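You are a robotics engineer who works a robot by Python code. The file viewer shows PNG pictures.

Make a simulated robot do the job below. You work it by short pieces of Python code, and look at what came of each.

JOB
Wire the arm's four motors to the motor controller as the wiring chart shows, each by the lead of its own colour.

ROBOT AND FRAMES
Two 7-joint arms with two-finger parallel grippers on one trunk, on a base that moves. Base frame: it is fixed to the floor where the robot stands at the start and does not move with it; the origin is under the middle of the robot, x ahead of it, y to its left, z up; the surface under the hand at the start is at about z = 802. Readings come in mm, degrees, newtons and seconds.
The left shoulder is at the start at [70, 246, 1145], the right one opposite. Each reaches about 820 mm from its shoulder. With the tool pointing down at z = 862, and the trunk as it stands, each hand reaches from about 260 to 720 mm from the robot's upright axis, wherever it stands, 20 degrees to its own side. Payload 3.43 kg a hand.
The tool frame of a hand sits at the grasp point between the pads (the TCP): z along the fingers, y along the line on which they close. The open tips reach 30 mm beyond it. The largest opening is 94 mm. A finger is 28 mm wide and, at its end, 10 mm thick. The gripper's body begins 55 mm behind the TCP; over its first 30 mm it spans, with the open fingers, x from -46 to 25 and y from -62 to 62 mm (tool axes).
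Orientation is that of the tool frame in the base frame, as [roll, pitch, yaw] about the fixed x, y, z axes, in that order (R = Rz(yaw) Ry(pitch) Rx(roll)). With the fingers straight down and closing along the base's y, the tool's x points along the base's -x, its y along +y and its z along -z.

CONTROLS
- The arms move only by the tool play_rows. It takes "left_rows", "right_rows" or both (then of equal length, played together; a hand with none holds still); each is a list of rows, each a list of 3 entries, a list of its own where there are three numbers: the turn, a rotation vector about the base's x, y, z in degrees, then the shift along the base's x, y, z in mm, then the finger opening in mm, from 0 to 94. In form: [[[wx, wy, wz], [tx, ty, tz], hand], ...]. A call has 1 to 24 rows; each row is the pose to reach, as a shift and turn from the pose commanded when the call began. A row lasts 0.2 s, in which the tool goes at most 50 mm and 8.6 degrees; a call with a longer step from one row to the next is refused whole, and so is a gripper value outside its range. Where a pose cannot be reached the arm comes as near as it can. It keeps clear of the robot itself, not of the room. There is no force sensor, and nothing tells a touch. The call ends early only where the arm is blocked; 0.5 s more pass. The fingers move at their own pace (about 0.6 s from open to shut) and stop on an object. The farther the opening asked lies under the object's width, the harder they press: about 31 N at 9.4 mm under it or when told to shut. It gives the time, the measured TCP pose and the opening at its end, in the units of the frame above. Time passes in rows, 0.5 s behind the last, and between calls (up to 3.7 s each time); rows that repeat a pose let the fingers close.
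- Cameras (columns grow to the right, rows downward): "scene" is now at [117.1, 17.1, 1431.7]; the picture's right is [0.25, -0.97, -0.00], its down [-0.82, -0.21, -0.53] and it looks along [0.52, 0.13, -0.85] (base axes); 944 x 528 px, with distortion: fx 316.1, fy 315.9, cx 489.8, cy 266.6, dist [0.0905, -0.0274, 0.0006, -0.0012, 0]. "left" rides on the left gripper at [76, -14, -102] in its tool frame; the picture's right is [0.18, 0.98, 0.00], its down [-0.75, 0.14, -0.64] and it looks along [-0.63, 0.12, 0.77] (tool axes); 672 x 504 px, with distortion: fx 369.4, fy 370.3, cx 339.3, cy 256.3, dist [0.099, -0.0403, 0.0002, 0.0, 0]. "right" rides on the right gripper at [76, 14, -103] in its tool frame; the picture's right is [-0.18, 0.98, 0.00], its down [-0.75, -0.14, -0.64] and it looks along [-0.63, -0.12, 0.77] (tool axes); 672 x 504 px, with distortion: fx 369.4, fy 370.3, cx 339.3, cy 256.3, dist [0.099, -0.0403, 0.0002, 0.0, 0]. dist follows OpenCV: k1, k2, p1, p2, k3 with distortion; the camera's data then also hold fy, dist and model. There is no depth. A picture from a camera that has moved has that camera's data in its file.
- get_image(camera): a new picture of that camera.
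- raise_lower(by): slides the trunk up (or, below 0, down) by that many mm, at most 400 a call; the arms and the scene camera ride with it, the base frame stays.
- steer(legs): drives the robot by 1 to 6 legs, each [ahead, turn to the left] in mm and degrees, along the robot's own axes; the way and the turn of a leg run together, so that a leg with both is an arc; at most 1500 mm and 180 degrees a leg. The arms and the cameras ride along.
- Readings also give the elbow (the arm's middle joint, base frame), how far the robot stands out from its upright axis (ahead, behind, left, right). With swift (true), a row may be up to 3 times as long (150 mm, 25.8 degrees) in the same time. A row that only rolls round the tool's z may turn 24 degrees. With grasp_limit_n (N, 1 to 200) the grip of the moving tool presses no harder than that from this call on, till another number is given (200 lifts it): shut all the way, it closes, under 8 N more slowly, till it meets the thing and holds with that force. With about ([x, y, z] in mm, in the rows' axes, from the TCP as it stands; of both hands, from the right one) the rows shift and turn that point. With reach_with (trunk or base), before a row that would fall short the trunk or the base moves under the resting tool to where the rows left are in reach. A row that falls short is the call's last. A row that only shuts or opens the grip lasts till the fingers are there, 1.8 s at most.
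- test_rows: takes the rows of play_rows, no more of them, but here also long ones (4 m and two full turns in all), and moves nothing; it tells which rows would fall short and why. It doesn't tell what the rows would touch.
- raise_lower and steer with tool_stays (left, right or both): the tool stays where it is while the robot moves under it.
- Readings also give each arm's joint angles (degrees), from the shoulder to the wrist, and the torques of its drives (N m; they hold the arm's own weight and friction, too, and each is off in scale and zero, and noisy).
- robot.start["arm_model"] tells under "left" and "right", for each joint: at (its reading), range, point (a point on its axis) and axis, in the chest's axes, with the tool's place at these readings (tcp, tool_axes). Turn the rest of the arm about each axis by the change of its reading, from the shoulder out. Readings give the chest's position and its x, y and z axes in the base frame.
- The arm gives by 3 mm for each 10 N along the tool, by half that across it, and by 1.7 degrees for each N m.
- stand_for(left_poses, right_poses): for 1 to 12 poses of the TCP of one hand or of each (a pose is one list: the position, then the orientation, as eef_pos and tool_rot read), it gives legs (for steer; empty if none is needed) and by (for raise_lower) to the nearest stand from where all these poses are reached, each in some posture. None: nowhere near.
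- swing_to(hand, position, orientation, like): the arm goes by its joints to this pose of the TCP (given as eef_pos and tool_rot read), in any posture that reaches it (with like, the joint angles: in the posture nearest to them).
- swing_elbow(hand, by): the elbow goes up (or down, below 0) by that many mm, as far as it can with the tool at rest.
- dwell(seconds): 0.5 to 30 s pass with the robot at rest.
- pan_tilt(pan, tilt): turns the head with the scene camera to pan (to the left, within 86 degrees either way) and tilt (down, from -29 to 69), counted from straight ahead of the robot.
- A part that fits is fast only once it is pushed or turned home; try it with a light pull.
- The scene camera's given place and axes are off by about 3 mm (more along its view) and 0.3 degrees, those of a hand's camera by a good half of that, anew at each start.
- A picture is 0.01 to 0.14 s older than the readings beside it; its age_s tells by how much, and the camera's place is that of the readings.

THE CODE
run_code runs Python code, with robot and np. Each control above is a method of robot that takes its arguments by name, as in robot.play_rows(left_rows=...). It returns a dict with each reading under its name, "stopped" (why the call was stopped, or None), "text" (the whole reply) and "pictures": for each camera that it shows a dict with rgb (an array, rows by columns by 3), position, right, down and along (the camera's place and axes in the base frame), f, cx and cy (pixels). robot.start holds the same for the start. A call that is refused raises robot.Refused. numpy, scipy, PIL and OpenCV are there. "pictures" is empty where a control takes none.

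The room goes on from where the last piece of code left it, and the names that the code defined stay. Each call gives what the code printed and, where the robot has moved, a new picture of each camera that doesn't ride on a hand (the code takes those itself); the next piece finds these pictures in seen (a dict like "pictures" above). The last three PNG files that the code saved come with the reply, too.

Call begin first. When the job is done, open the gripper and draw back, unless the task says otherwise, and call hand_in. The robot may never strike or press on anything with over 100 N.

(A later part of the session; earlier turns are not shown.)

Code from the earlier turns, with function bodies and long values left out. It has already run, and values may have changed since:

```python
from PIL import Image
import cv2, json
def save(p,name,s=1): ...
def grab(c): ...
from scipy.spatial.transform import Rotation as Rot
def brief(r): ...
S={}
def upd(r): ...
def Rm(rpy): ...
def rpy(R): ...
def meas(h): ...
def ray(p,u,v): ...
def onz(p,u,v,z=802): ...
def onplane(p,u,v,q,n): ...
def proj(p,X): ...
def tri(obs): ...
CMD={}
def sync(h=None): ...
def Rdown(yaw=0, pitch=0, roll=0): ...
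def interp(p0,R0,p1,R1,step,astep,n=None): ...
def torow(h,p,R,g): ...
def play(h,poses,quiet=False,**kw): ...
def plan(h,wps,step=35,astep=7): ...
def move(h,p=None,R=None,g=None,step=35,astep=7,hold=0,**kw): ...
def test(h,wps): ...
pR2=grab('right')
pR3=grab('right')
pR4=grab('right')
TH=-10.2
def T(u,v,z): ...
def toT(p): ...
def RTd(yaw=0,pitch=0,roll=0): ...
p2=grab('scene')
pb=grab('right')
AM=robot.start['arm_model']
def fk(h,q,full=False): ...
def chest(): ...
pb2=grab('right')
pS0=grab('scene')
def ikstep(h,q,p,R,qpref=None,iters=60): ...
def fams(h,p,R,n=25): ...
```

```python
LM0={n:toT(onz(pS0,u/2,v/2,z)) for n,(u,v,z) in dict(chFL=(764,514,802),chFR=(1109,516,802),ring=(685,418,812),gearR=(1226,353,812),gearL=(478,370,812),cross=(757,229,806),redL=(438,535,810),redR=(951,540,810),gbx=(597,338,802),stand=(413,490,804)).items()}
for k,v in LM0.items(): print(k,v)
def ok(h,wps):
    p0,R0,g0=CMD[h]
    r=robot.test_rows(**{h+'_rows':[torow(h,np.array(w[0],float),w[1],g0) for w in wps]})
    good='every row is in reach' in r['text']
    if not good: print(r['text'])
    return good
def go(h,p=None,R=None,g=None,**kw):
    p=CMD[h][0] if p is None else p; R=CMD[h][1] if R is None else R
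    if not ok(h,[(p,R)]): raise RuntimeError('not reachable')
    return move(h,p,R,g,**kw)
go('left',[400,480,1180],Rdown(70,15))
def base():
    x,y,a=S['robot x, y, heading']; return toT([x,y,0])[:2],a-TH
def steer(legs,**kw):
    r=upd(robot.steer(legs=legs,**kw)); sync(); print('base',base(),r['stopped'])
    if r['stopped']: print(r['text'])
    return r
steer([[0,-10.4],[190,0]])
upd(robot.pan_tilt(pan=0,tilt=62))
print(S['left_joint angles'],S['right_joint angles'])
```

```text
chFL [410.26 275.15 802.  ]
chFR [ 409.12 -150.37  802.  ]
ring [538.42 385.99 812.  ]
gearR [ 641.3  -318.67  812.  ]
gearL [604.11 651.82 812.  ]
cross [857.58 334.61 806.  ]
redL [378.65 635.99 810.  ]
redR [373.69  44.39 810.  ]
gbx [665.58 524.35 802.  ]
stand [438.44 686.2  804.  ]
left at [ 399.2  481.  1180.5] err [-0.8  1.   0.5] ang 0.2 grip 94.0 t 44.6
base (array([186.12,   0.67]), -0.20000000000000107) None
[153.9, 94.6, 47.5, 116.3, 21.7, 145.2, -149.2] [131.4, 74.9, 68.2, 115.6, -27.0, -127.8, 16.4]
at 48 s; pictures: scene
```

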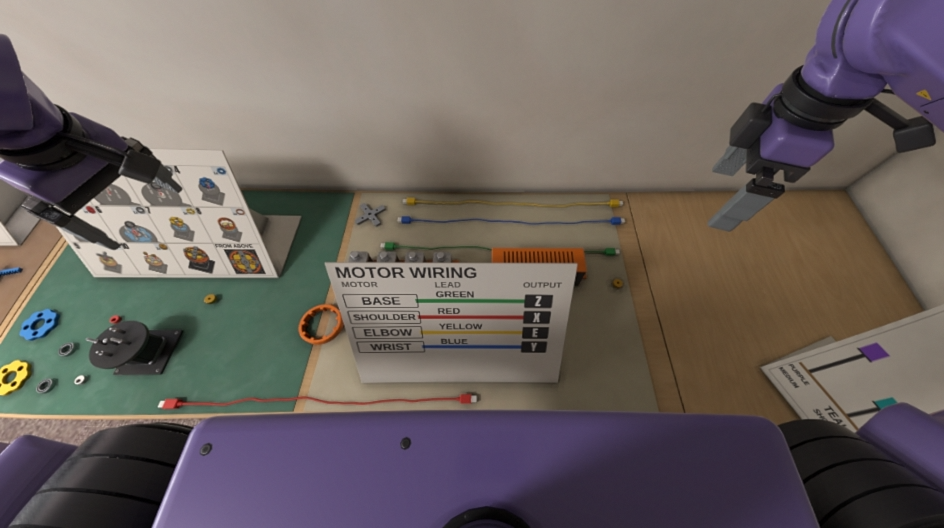

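```python
pS1=grab('scene')
def crop(p,box,s=4,name=None,marks=None):
    x0,y0,x1,y1=[int(round(b)) for b in box]
    im=Image.fromarray(p['rgb']).crop((x0,y0,x1,y1)).resize(((x1-x0)*s,(y1-y0)*s),Image.BICUBIC)
    a=np.array(im)
    if marks is not None:
        for u,v in marks: cv2.drawMarker(a,(int((u-x0+.5)*s),int((v-y0+.5)*s)),(0,255,255),cv2.MARKER_CROSS,10,1)
    if name: Image.fromarray(a).save(name)
    return a
crop(pS1,(300,170,660,420),4,'a.png')
print('TL',toT(tri([(pS0,694/2,250/2),(pS1,325,262.5)])[0]),'TR',toT(tri([(pS0,1151/2,257/2),(pS1,578,263.5),(pb2,66/1.5,79/1.5)])[0]))
print(toT(onz(pS1,361,382)),toT(onz(pS1,559,382)), 'wall',toT(onz(pS1,480,193)))
def chartpose(uc,vc,ang,lift=0,back=0):
    # uc,vc: grasp point over table; ang: turn of the chart
    R=RTd(90+ang,0,30); return T(uc,vc,1040+lift)-R[:,2]*back,R
G0=(547,62,0)
for park in [(690,-690,-20),(680,-660,-10),(680,-700,-30),(660,-640,0)]:
    print(park,ok('right',[chartpose(*G0,back=80),chartpose(*G0),chartpose(*G0,lift=130),chartpose(*park,lift=130),chartpose(*park),chartpose(*park,back=70)]))
```

```text
TL [ 561.48  271.53 1064.53] TR [ 561.12 -149.01 1062.96]
[412.08 276.13 802.  ] [ 408.68 -151.33  802.  ] wall [941.99  26.9  802.  ]
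right hand would fall short: row 4, 5, 6 (row 4: joint 6 at its end (1 is at the shoulder); short by 112.0 mm and 3.0 degrees; no clear posture reaches the last pose from here; it does with the base 300.0 mm ahead and 0.0 to the left; with reach_with the robot looks for a place from which the rows are in reach)
(690, -690, -20) False
right hand would fall short: row 4, 5, 6 (row 4: joint 6 at its end (1 is at the shoulder); short by 69.0 mm and 1.0 degrees; no clear posture reaches the last pose from here; it does with the base 200.0 mm ahead and 0.0 to the left; with reach_with the robot looks for a place from which the rows are in reach)
(680, -660, -10) False
right hand would fall short: row 4, 5, 6 (row 4: joint 6 at its end (1 is at the shoulder); short by 117.0 mm and 5.0 degrees; no clear posture reaches the last pose from here; it does with the base 300.0 mm ahead and 0.0 to the left; with reach_with the robot looks for a place from which the rows are in reach)
(680, -700, -30) False
right hand would fall short: row 4, 5, 6 (row 4: joint 6 at its end (1 is at the shoulder); short by 18.0 mm and 0.0 degrees; no clear posture reaches the last pose from here; it does with the base 200.0 mm ahead and 0.0 to the left; it does with the tool turned by [-22.0, -18.0, 11.0] degrees about the base axes; with reach_with the robot looks for a place from which the rows are in reach)
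(660, -640, 0) False
at 48 s; pictures: scene, a.png
```

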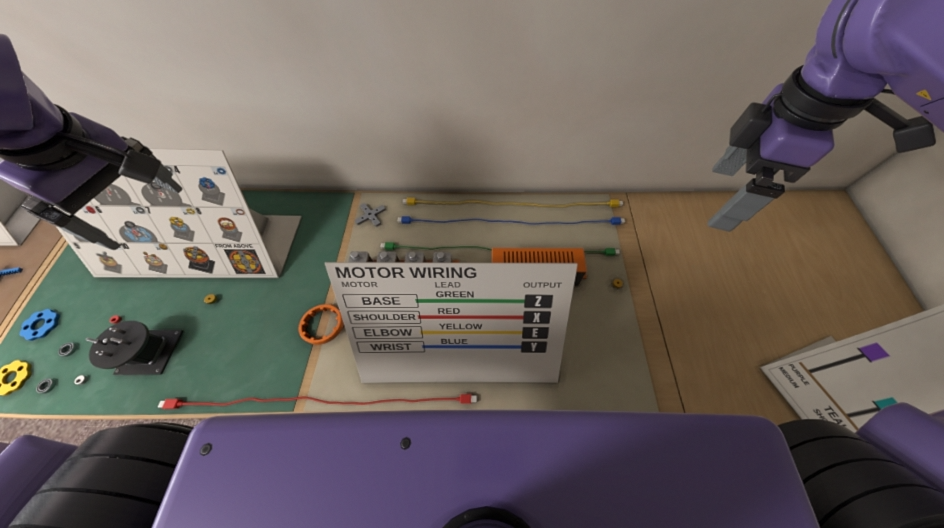

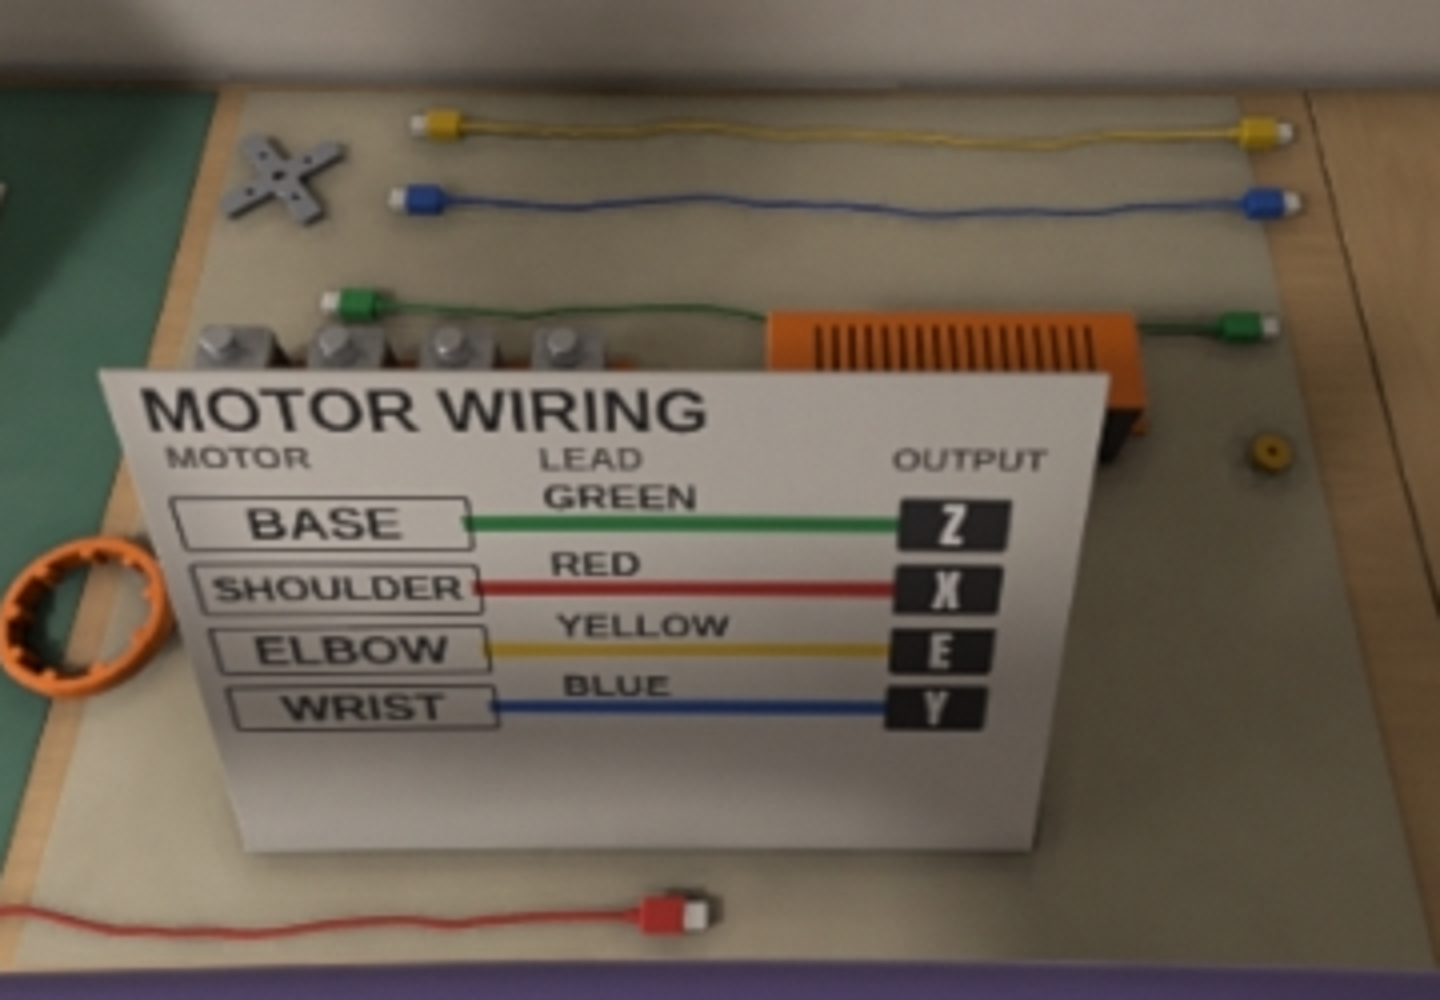

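```python
steer([[110,0]])
def chartpose(uc,vc,ang,lift=0,back=0,pitch=-12):
    R0=RTd(90+ang,0,30); R=R0@Rot.from_euler('y',-pitch,degrees=True).as_matrix()
    return T(uc,vc,1042+lift)-R0[:,2]*back,R
print(toT(chartpose(547,62,0)[1][:,2]),toT(chartpose(547,62,0)[1][:,1]))
G0=(550,62,0)
for park in [(720,-700,0),(720,-700,10),(700,-680,0),(700,-680,10),(740,-720,10)]:
    print(park,ok('right',[chartpose(*G0,back=80),chartpose(*G0),chartpose(*G0,lift=130),chartpose(*park,lift=130),chartpose(*park),chartpose(*park,back=70)]))
```

```text
base (array([303.3,  -0.6]), -0.10000000000000142) None
[-0.49 -0.21 -0.85] [-0.87  0.    0.5 ]
right hand would fall short: row 6 (row 6: the arm is stretched; short by 18.0 mm and 0.0 degrees; no clear posture reaches the last pose from here; it does with the base 100.0 mm ahead and 0.0 to the left; it does with the tool turned by [-2.0, -29.0, 5.0] degrees about the base axes; with reach_with the robot looks for a place from which the rows are in reach)
(720, -700, 0) False
(720, -700, 10) True
(700, -680, 0) True
(700, -680, 10) True
right hand would fall short: row 6 (row 6: the arm is stretched; short by 47.0 mm and 0.0 degrees; no clear posture reaches the last pose from here; it does with the base 100.0 mm ahead and 0.0 to the left; it does with the tool turned by [-16.0, -21.0, 14.0] degrees about the base axes; with reach_with the robot looks for a place from which the rows are in reach)
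(740, -720, 10) False
at 50 s; pictures: scene
```

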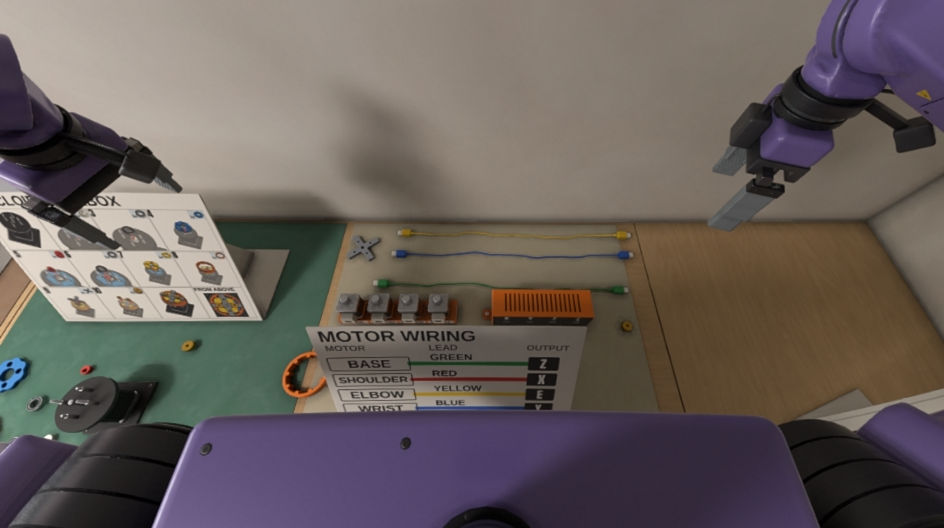

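```python
pS2=grab('scene')
print('ctrl top',toT(tri([(pR4,577/2,522/2),(pR3,596/2,238/2)])[0]),toT(tri([(pR4,685/2,479/2),(pR3,703/2,205/2)])[0]))
print('motor shaft',toT(tri([(pR2,744/2,229/2),(pR3,789/2,597/2)])[0]))
p,R=chartpose(*G0,back=110)
go('right',p,R,g=50,hold=2)
pc=grab('right'); save(pc,'a.png',2); print(S['right_joint angles'],toT(S['right_elbow']))
```

```text
ctrl top [ 701.8  -227.45  879.85] [ 639.43 -222.5   875.73]
motor shaft [673.8  102.63 903.61]
right at [ 607.3  -47.7 1135.4] err [ 0.88 -1.58 -1.86] ang 0.2 grip 49.9 t 53.3
[113.7, 0.8, 75.3, 90.8, -0.4, -114.1, 25.9] [ 635.01 -223.48 1363.7 ]
at 53 s; pictures: scene, a.png
```

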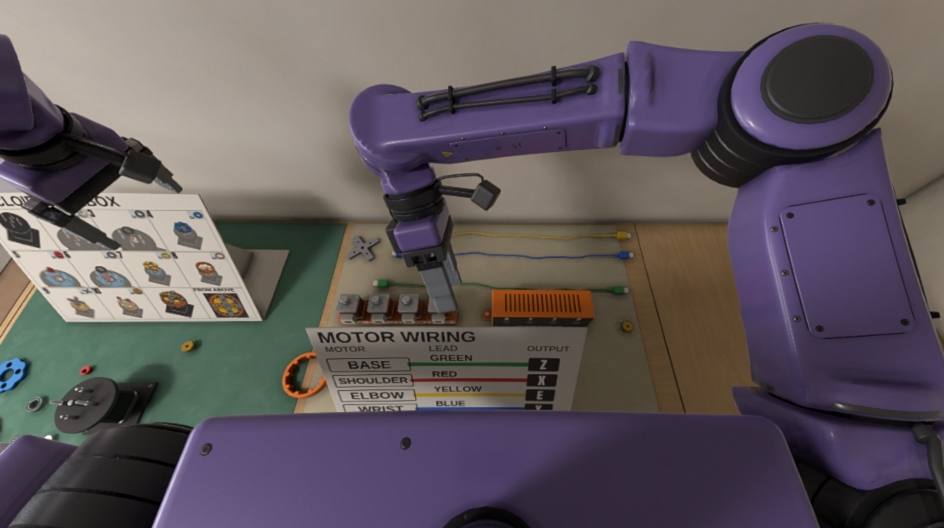

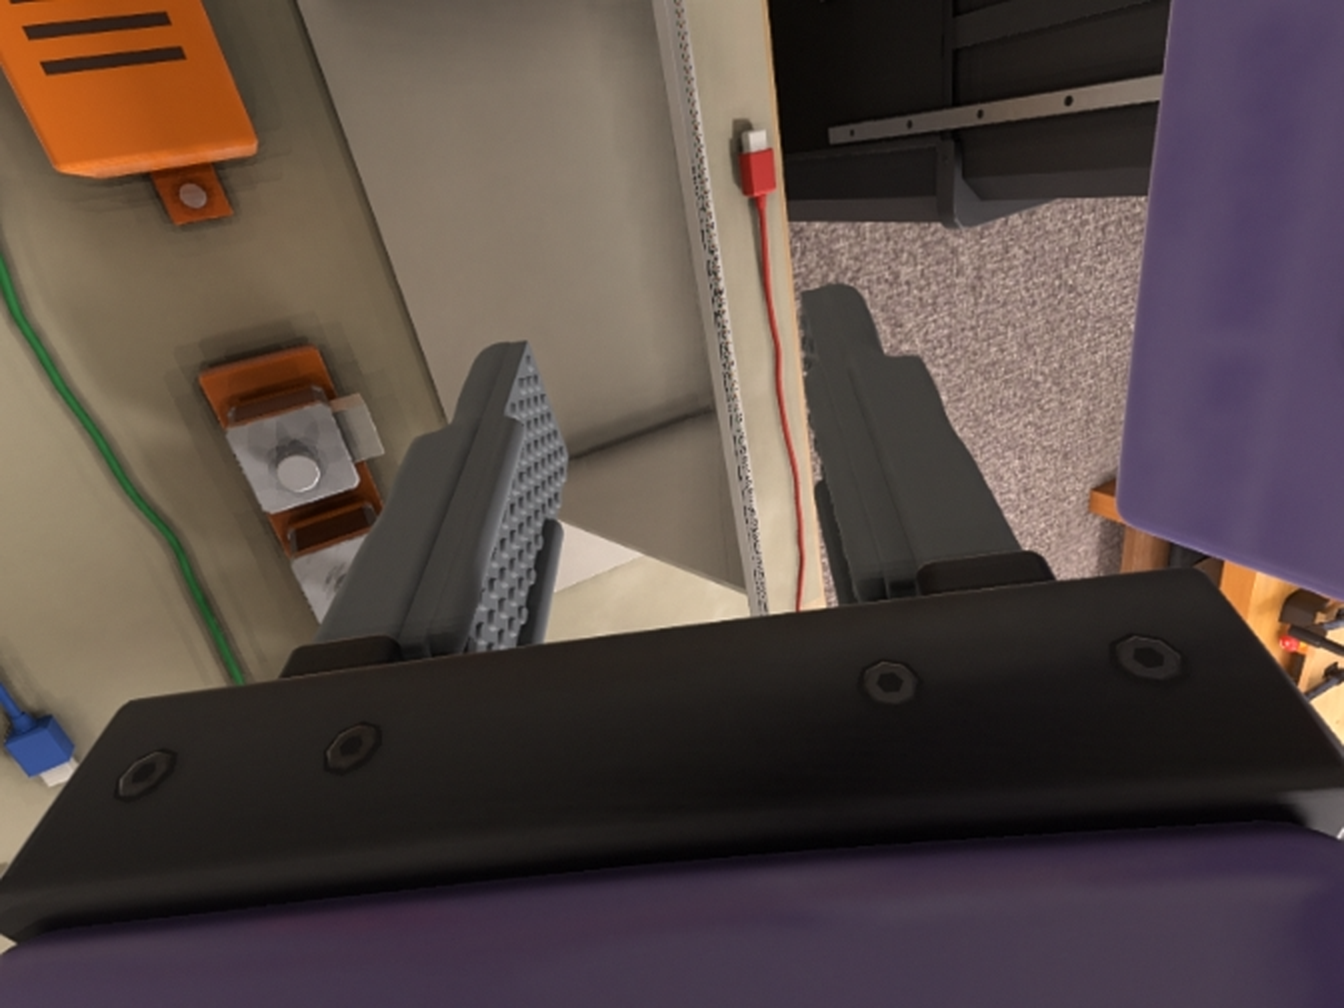

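```python
pc=grab('right'); crop(pc,(300,0,420,310),4,'a.png')
p,R=meas('right')
for u,v in [(664,90),(677,90),(733,500),(743,500)]:
    X=onplane(pc,u/2,v/2,T(561,0,1063),toT(np.eye(3))[0]*0+T(0.5,0,0.866)); print(toT(X),R.T@(X-p))
```

```text
[ 559.32    2.55 1063.97] [38.93  4.66 95.54]
[ 556.75    3.1  1065.46] [38.4   7.63 95.42]
[ 559.14  110.67 1064.07] [-66.79   5.11  72.92]
[ 556.54  111.17 1065.57] [-67.28   8.11  72.82]
at 53 s; pictures: a.png
```

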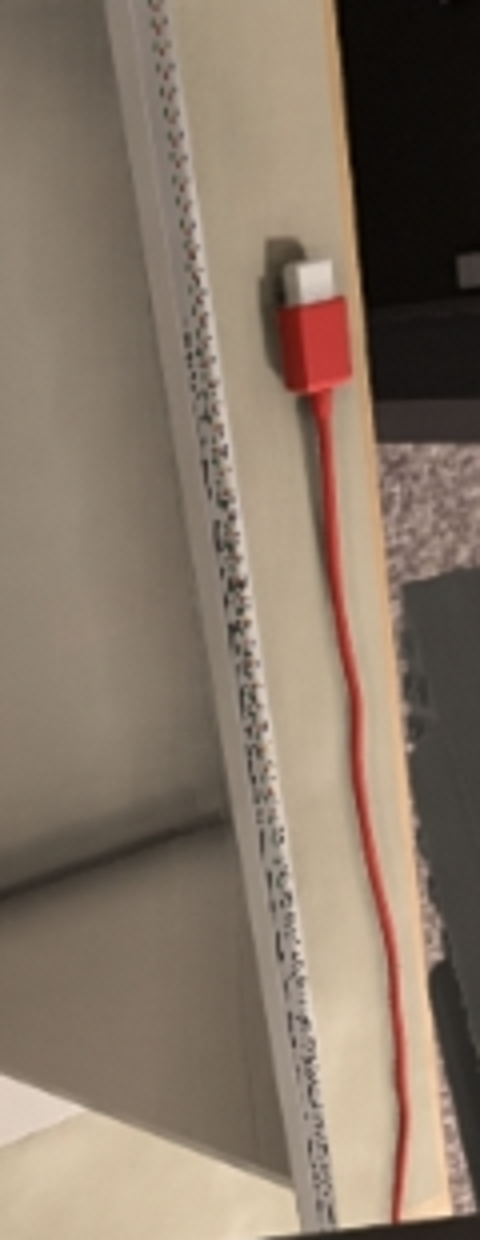

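```python
G0=(545,62,0)
p,R=chartpose(*G0,back=60); move('right',p,R,g=40,step=25)
p,R=chartpose(*G0); move('right',p,R,g=40,step=15,hold=2)
pc=grab('right'); save(pc,'a.png',1.5)
print('torq',S['right_joint torques'])
```

```text
right at [ 578.4  -41.2 1094. ] err [ 1.51 -0.4   0.04] ang 0.2 grip 39.7 t 54.5
right at [ 549.3  -36.6 1042.2] err [ 1.93 -1.11  0.2 ] ang 0.2 grip 39.7 t 55.8
torq [9.44, 2.02, 8.17, -1.01, 0.35, 0.14, -0.02]
at 56 s; pictures: scene, a.png
```

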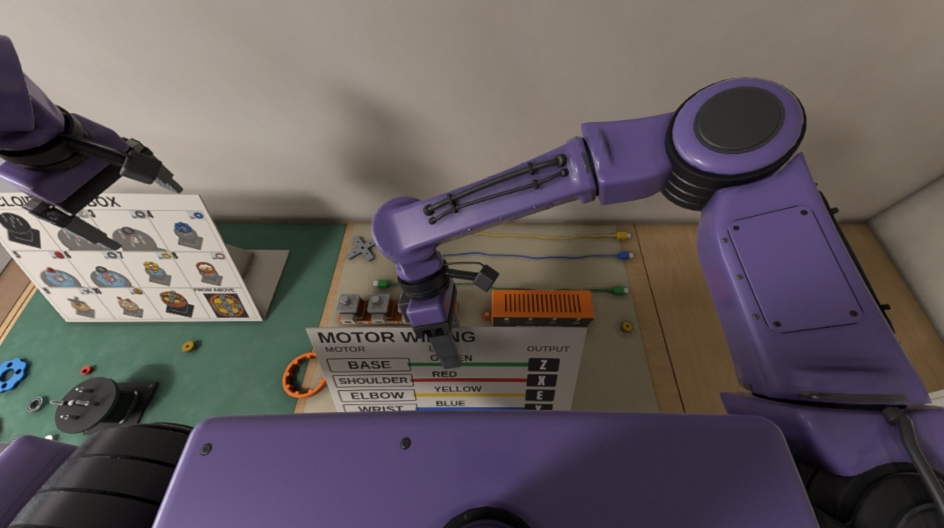

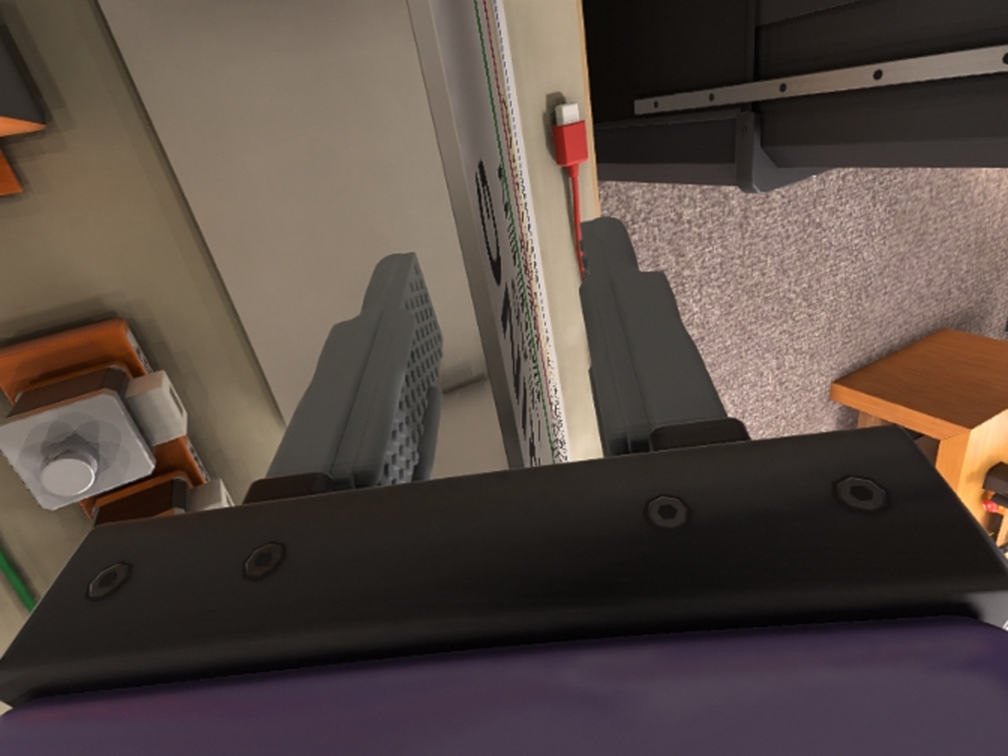

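```python
def grip(h,g,**kw):
    p,R,_=CMD[h]; return play(h,[(p,R,g)],**kw)
grip('right',12); grip('right',0)
print('torq',S['right_joint torques'])
pa=grab('right')
p,R=chartpose(*G0,lift=8); move('right',p,R,step=3,hold=2)
print('torq',S['right_joint torques'])
pc=grab('right'); Image.fromarray(np.hstack([pa['rgb'],pc['rgb']])).save('a.png')
```

```text
right at [ 549.5  -36.4 1042. ] err [ 2.13 -0.91  0.  ] ang 0.2 grip 11.6 t 56.4
right at [ 549.   -36.2 1042.5] err [ 1.63 -0.71  0.5 ] ang 0.2 grip 7.2 t 57.0
torq [9.37, 1.57, 8.47, -1.88, 0.58, 0.04, -0.08]
right at [ 549.5  -36.2 1049.5] err [ 2.13 -0.71 -0.5 ] ang 0.2 grip 7.2 t 58.6
torq [9.51, 1.34, 8.98, -1.78, 0.71, 0.04, -0.04]
at 59 s; pictures: scene, a.png
```

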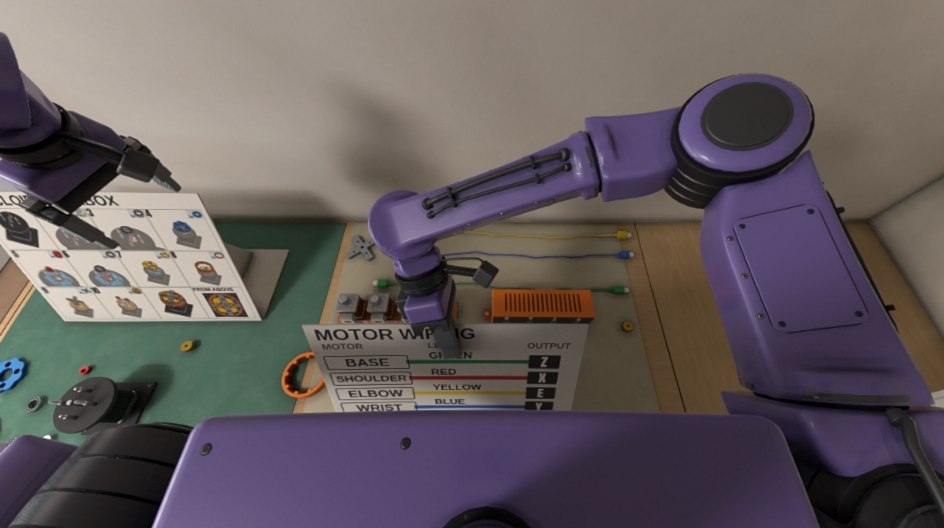

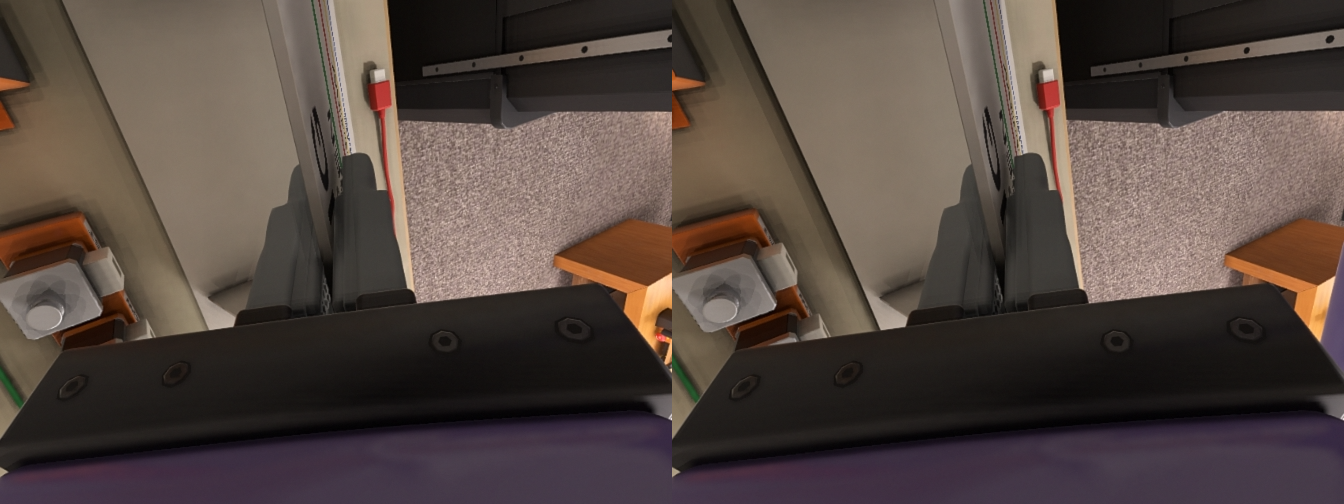

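```python
p,R=chartpose(*G0,lift=135); move('right',p,R,step=15,hold=2)
pc=grab('right'); save(pc,'a.png',1)
pl=grab('left'); save(pl,'b.png',1)
print(toT(S['right_elbow']))
```

```text
right at [ 548.4  -36.1 1174.9] err [ 1.03 -0.61 -2.1 ] ang 0.2 grip 7.2 t 60.8
[ 625.08 -228.72 1389.3 ]
at 61 s; pictures: scene, a.png, b.png
```

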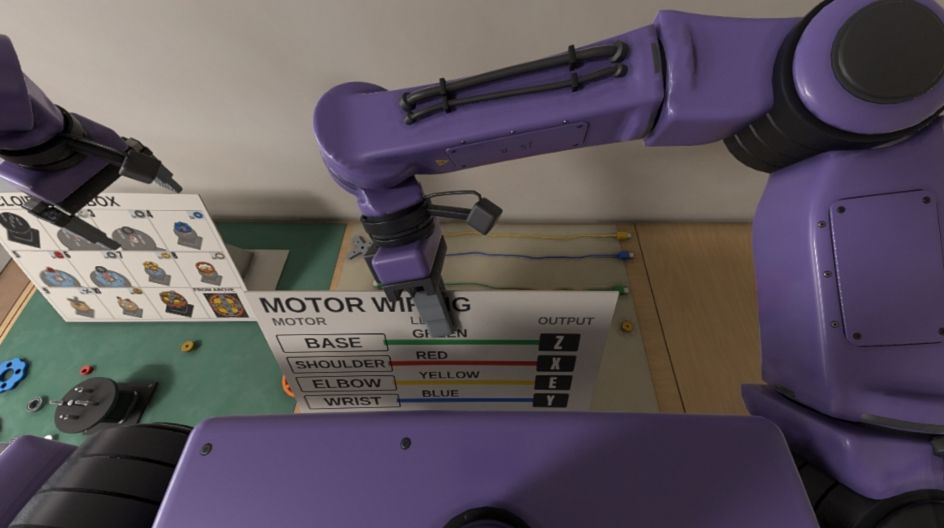

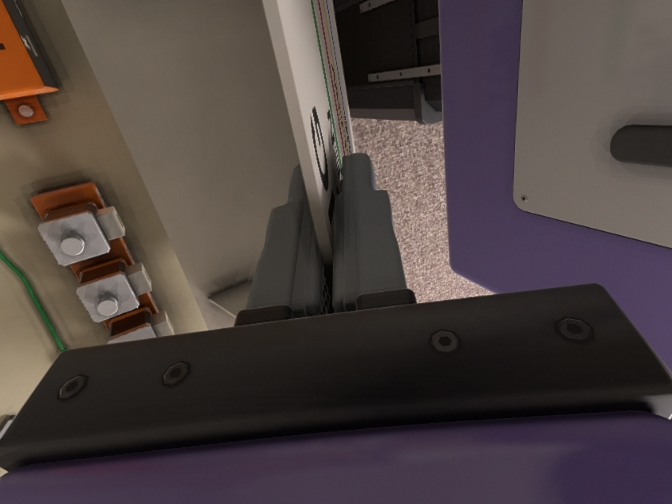

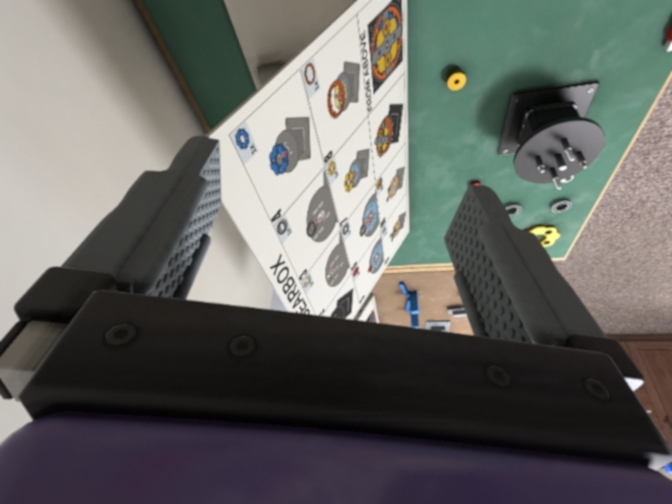

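```python
PARK=(712,-695,2)
print(ok('right',[chartpose(690,-280,0,lift=135),chartpose(*PARK,lift=135),chartpose(*PARK),chartpose(*PARK,back=50)]))
move('right',*chartpose(690,-280,0,lift=135),step=22)
print(toT(S['right_elbow']))
move('right',*chartpose(705,-500,0,lift=135),step=22)
print(toT(S['right_elbow']))
upd(robot.pan_tilt(pan=-35,tilt=55)); save(grab('right'),'a.png')
```

```text
True
right at [ 632.2 -399.2 1176.1] err [ 2.69 -1.44 -0.9 ] ang 0.3 grip 7.2 t 64.8
[ 533.36 -457.58 1370.9 ]
right at [ 605.9 -617.3 1175.6] err [ 0.58 -0.36 -1.4 ] ang 0.3 grip 7.2 t 67.5
[ 467.71 -493.68 1372.7 ]
at 69 s; pictures: scene, a.png
```

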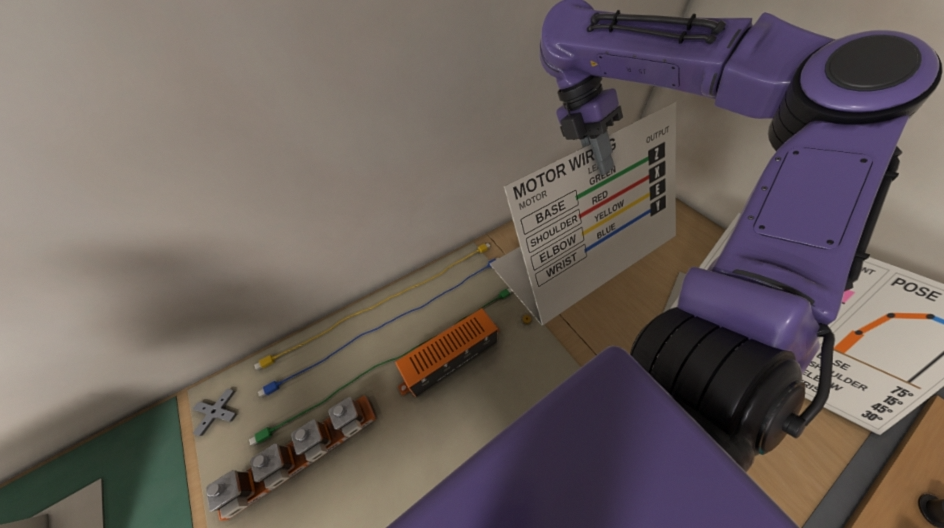

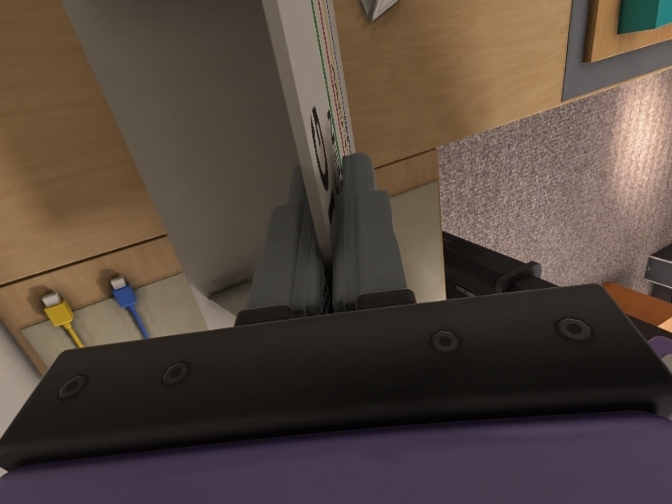

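```python
move('right',*chartpose(*PARK,lift=135),step=22)
move('right',*chartpose(*PARK,lift=15),step=15,hold=1)
print(S['right_joint torques'],toT(S['right_elbow']))
move('right',*chartpose(*PARK,lift=0),step=4,hold=2)
print(S['right_joint torques'])
save(grab('right'),'a.png')
```

```text
right at [ 578.9 -811.5 1175.1] err [ 1.23 -1.4  -1.9 ] ang 0.2 grip 7.2 t 71.2
right at [ 578.9 -811.8 1056.4] err [ 1.23 -1.7  -0.6 ] ang 0.2 grip 7.2 t 73.4
[10.06, -4.38, 5.18, -4.08, -0.58, -1.16, -0.1] [ 521.34 -495.81 1292.4 ]
right at [ 579.  -811.4 1040.5] err [ 1.33 -1.3  -1.5 ] ang 0.2 grip 7.2 t 75.3
[11.12, -3.87, 4.51, -3.94, -0.53, -1.06, -0.02]
at 75 s; pictures: scene, a.png
```

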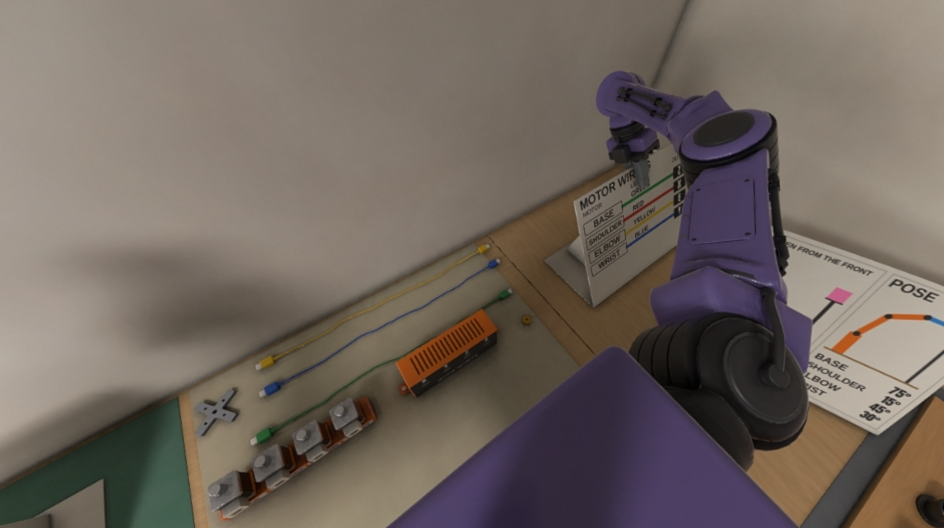

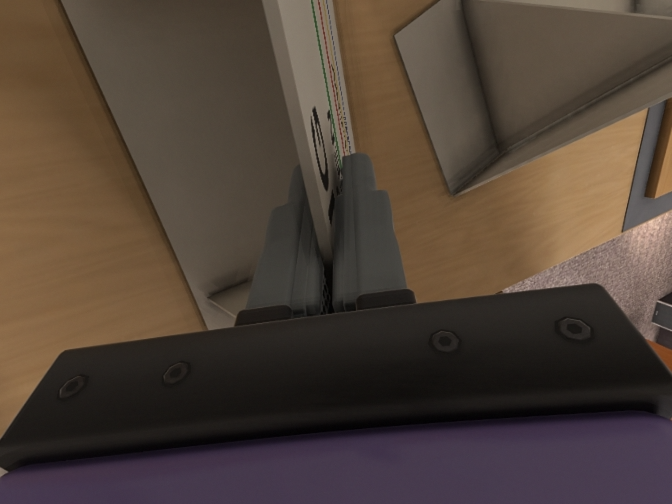

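```python
move('right',*chartpose(*PARK,lift=-1),step=4,hold=1)
grip('right',14); grip('right',40)
PARKmeas=meas('right')
save(grab('right'),'a.png')
p,R=chartpose(*PARK,back=50); move('right',p,R,step=15)
move('right',p+[0,0,60],R,step=25)
go('right',T(650,-400,1180),RTd(60,10),g=60)
upd(robot.pan_tilt(pan=-20,tilt=60))
```

```text
right at [ 578.8 -811.3 1040. ] err [ 1.13 -1.2  -1.  ] ang 0.3 grip 7.2 t 75.9
right at [ 576.7 -810.1 1039.5] err [-0.97  0.   -1.5 ] ang 0.3 grip 14.3 t 76.5
right at [ 578.5 -810.7 1038.6] err [ 0.83 -0.6  -2.4 ] ang 0.3 grip 40.1 t 77.1
right at [ 604.4 -813.7 1083.5] err [ 1.98 -0.03 -1.8 ] ang 0.3 grip 40.1 t 79.1
right at [ 602.7 -814.5 1143.3] err [ 0.28 -0.83 -2.  ] ang 0.3 grip 40.1 t 80.1
right at [ 569.1 -510.  1177.5] err [ 0.21 -1.22 -2.5 ] ang 0.2 grip 59.9 t 82.5
at 84 s; pictures: scene, a.png
```

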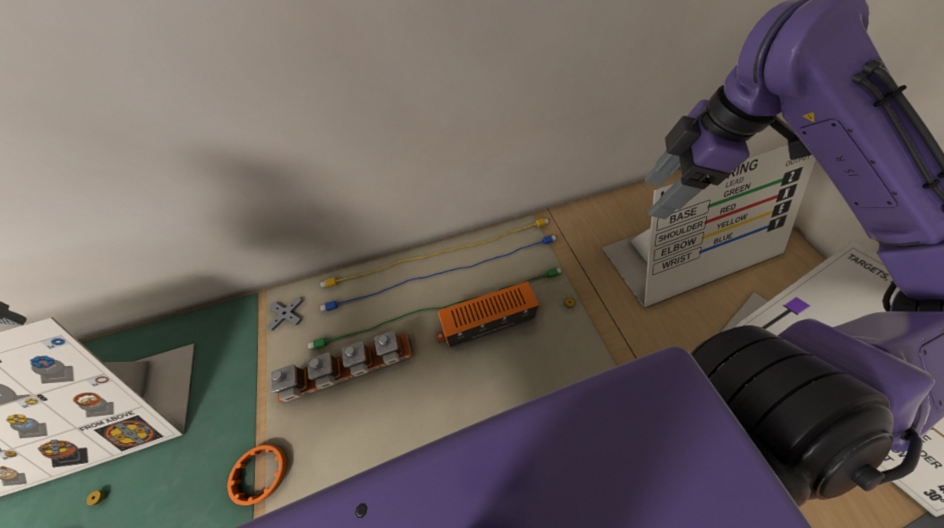

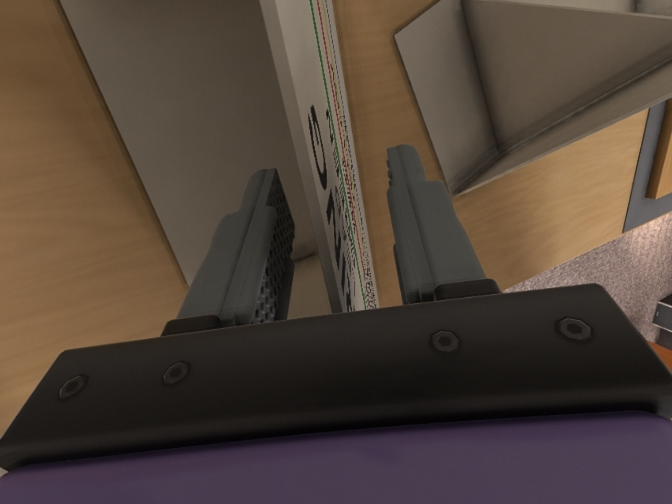

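```python
steer([[-190,0]])
upd(robot.pan_tilt(pan=0,tilt=55))
def tochest(p,R):
    c,Rc=chest(); return Rc.T@(np.array(p)-c),Rc.T@R
def swing(h,p,R,like):
    q,e=ikstep(h,like,*tochest(p,R),qpref=np.array(like,float)); print('like',q,e)
    r=upd(robot.swing_to(hand=h,position=list(map(float,p)),orientation=rpy(R).tolist(),like=q.tolist())); sync(h)
    print(r['stopped'],toT(meas(h)[0]),S[h+'_joint angles'])
go('right',T(560,-220,1130),RTd(40,20))
swing('right',T(560,-170,1100),RTd(0,35),[111,32,39,117,40,55,-93])
```

```text
base (array([111.11,   2.52]), -0.40000000000000036) None
right at [ 510.3 -315.9 1126.9] err [-1.89 -0.21 -3.1 ] ang 0.3 grip 59.9 t 88.8
like [ 140.56   46.75   40.18  138.32   48.33   66.89 -104.64] 4.879899410532976e-13
None [ 559.59 -170.8  1100.1 ] [141.2, 46.9, 39.7, 138.7, 48.3, 66.3, -104.4]
at 92 s; pictures: scene
```

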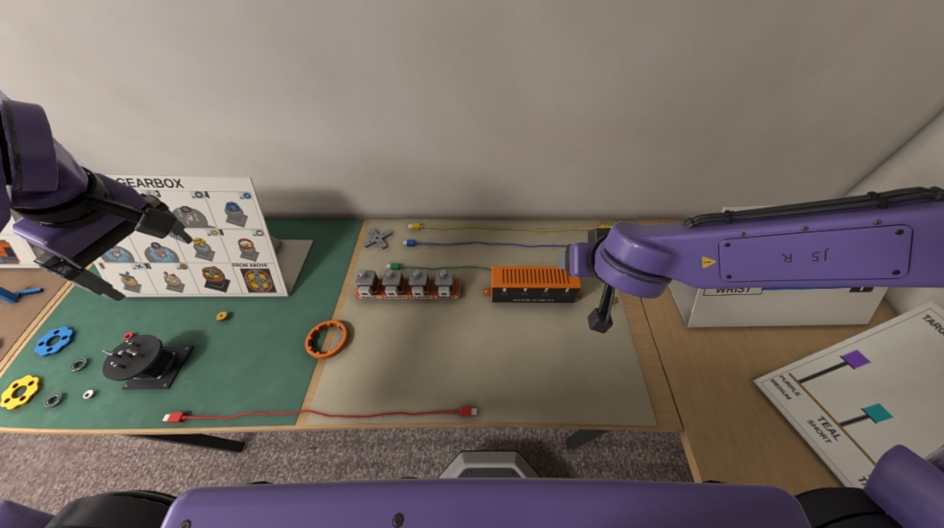

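```python
go('right',T(560,-120,890),RTd(0,28),g=94,hold=2)
c1=grab('right'); save(c1,'a.png',2)
go('right',T(590,-170,860),RTd(0,28),hold=2)
c2=grab('right'); save(c2,'b.png',2)
print(S['right_joint angles'],toT(S['right_elbow']))
```

```text
right at [ 528.2 -215.9  889. ] err [-1.7   1.37 -1.  ] ang 0.6 grip 93.7 t 94.1
right at [ 549.8 -270.3  860.6] err [-0.77  1.49  0.6 ] ang 0.5 grip 93.7 t 95.2
[101.1, 30.9, 36.2, 112.4, 24.8, 53.3, -82.9] [ 440.22 -380.96 1280.8 ]
at 95 s; pictures: scene, a.png, b.png
```

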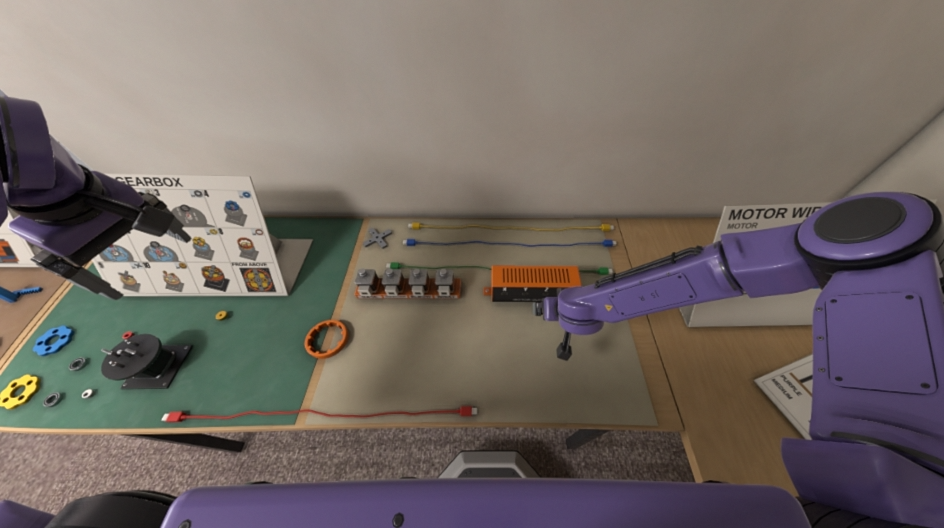

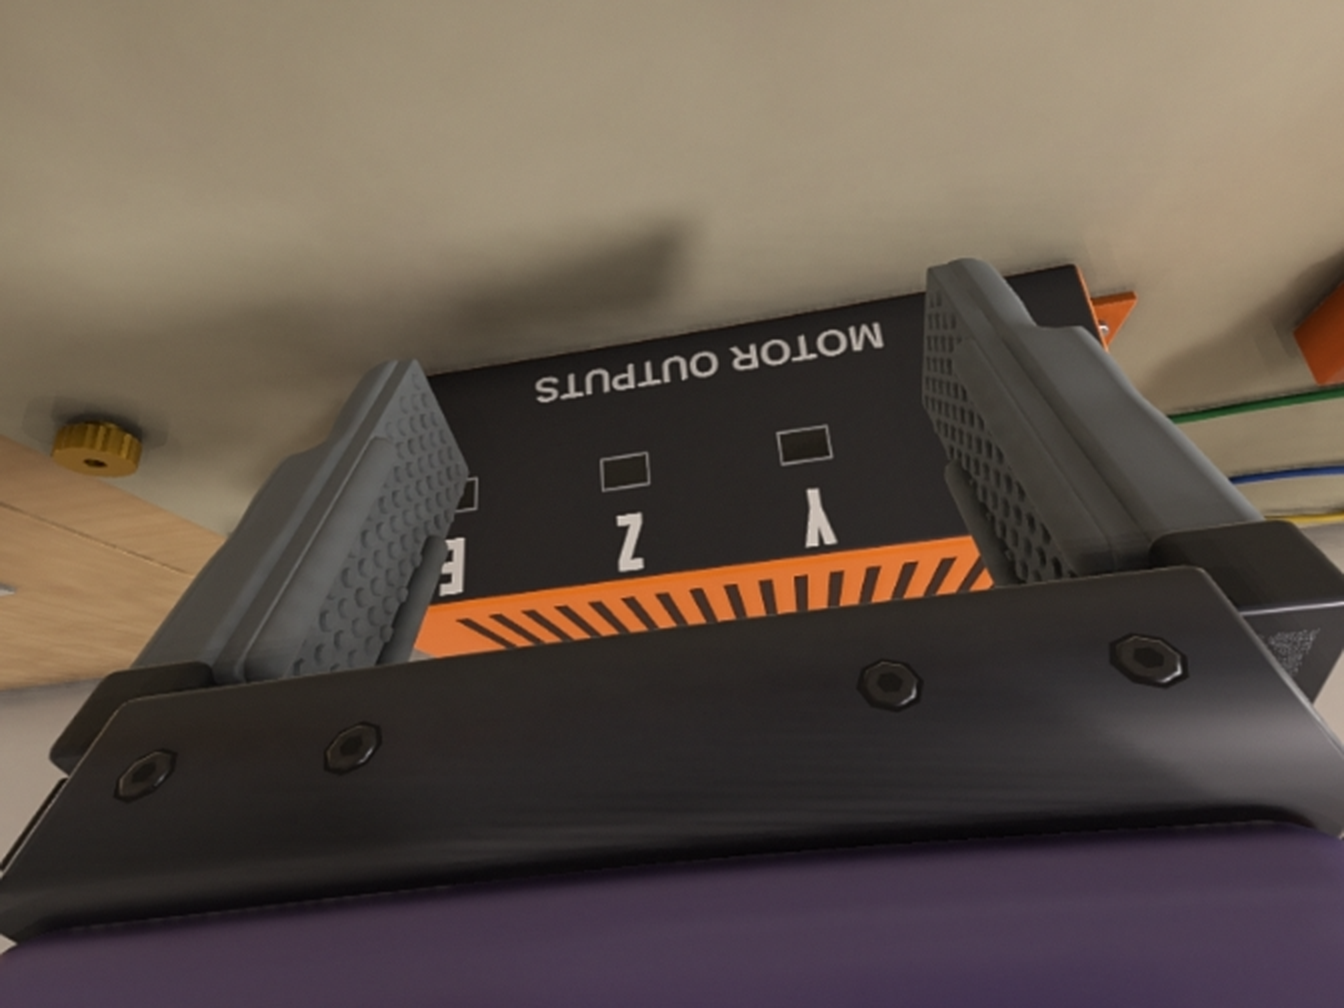

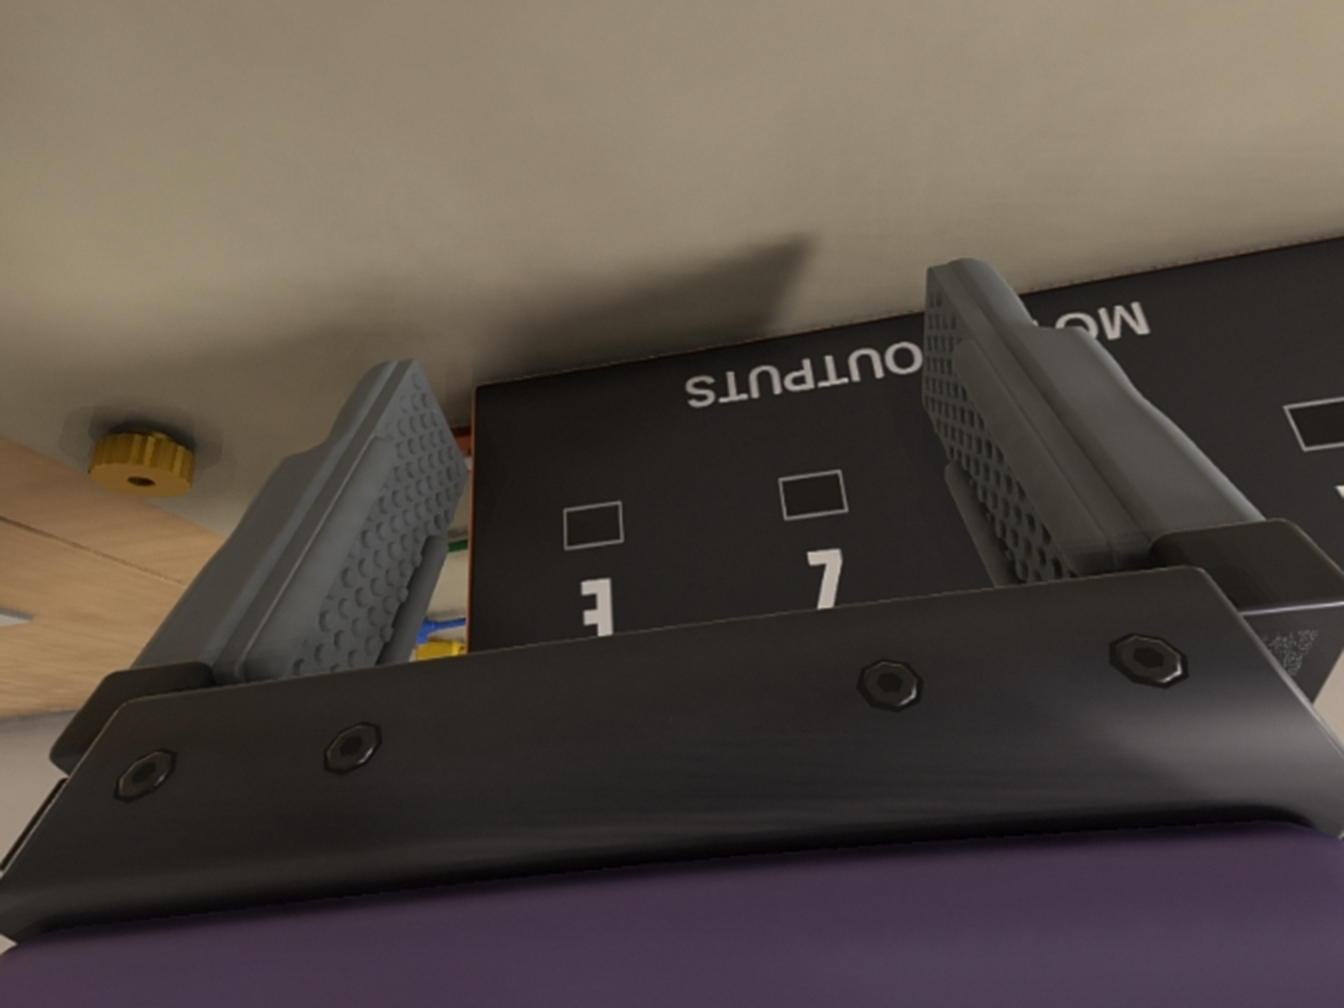

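```python
def shot(h):
    p=grab(h); p['tcp']=meas(h)[0].copy(); p['R']=meas(h)[1].copy(); p['hand']=h; return p
def addpose(p,h):
    # recover tool pose from the camera pose (constant mount)
    pass
go('right',T(590,-60,860),RTd(0,28),hold=2)
c3=shot('right'); save(c3,'a.png',1.5)
go('right',T(560,130,890),RTd(0,28),hold=2)
c4=shot('right'); save(c4,'b.png',2)
go('right',T(560,240,890),RTd(10,28),hold=2)
c5=shot('right'); save(c5,'c.png',2)
```

```text
right at [ 569.2 -162.4  859.9] err [-0.85  1.13 -0.1 ] ang 0.6 grip 93.7 t 96.7
right at [573.   30.4 892.2] err [-1.17  1.62  2.2 ] ang 0.6 grip 93.7 t 98.5
right hand would fall short: row 1 (row 1: the arm would meet the robot's body; short by 41.0 mm and 3.0 degrees; the last pose is in reach with the trunk moved by -150.0 mm; with reach_with the robot looks for a place from which the rows are in reach)
Traceback (most recent call last):
  File "code28", line 11, in <module>
    go('right',T(560,240,890),RTd(10,28),hold=2)
    ~~^^^^^^^^^^^^^^^^^^^^^^^^^^^^^^^^^^^^^^^^^^
  File "code15", line 12, in go
    if not ok(h,[(p,R)]): raise RuntimeError('not reachable')
                          ^^^^^^^^^^^^^^^^^^^^^^^^^^^^^^^^^^^
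RuntimeError: not reachable
at 99 s; pictures: scene, a.png, b.png
```

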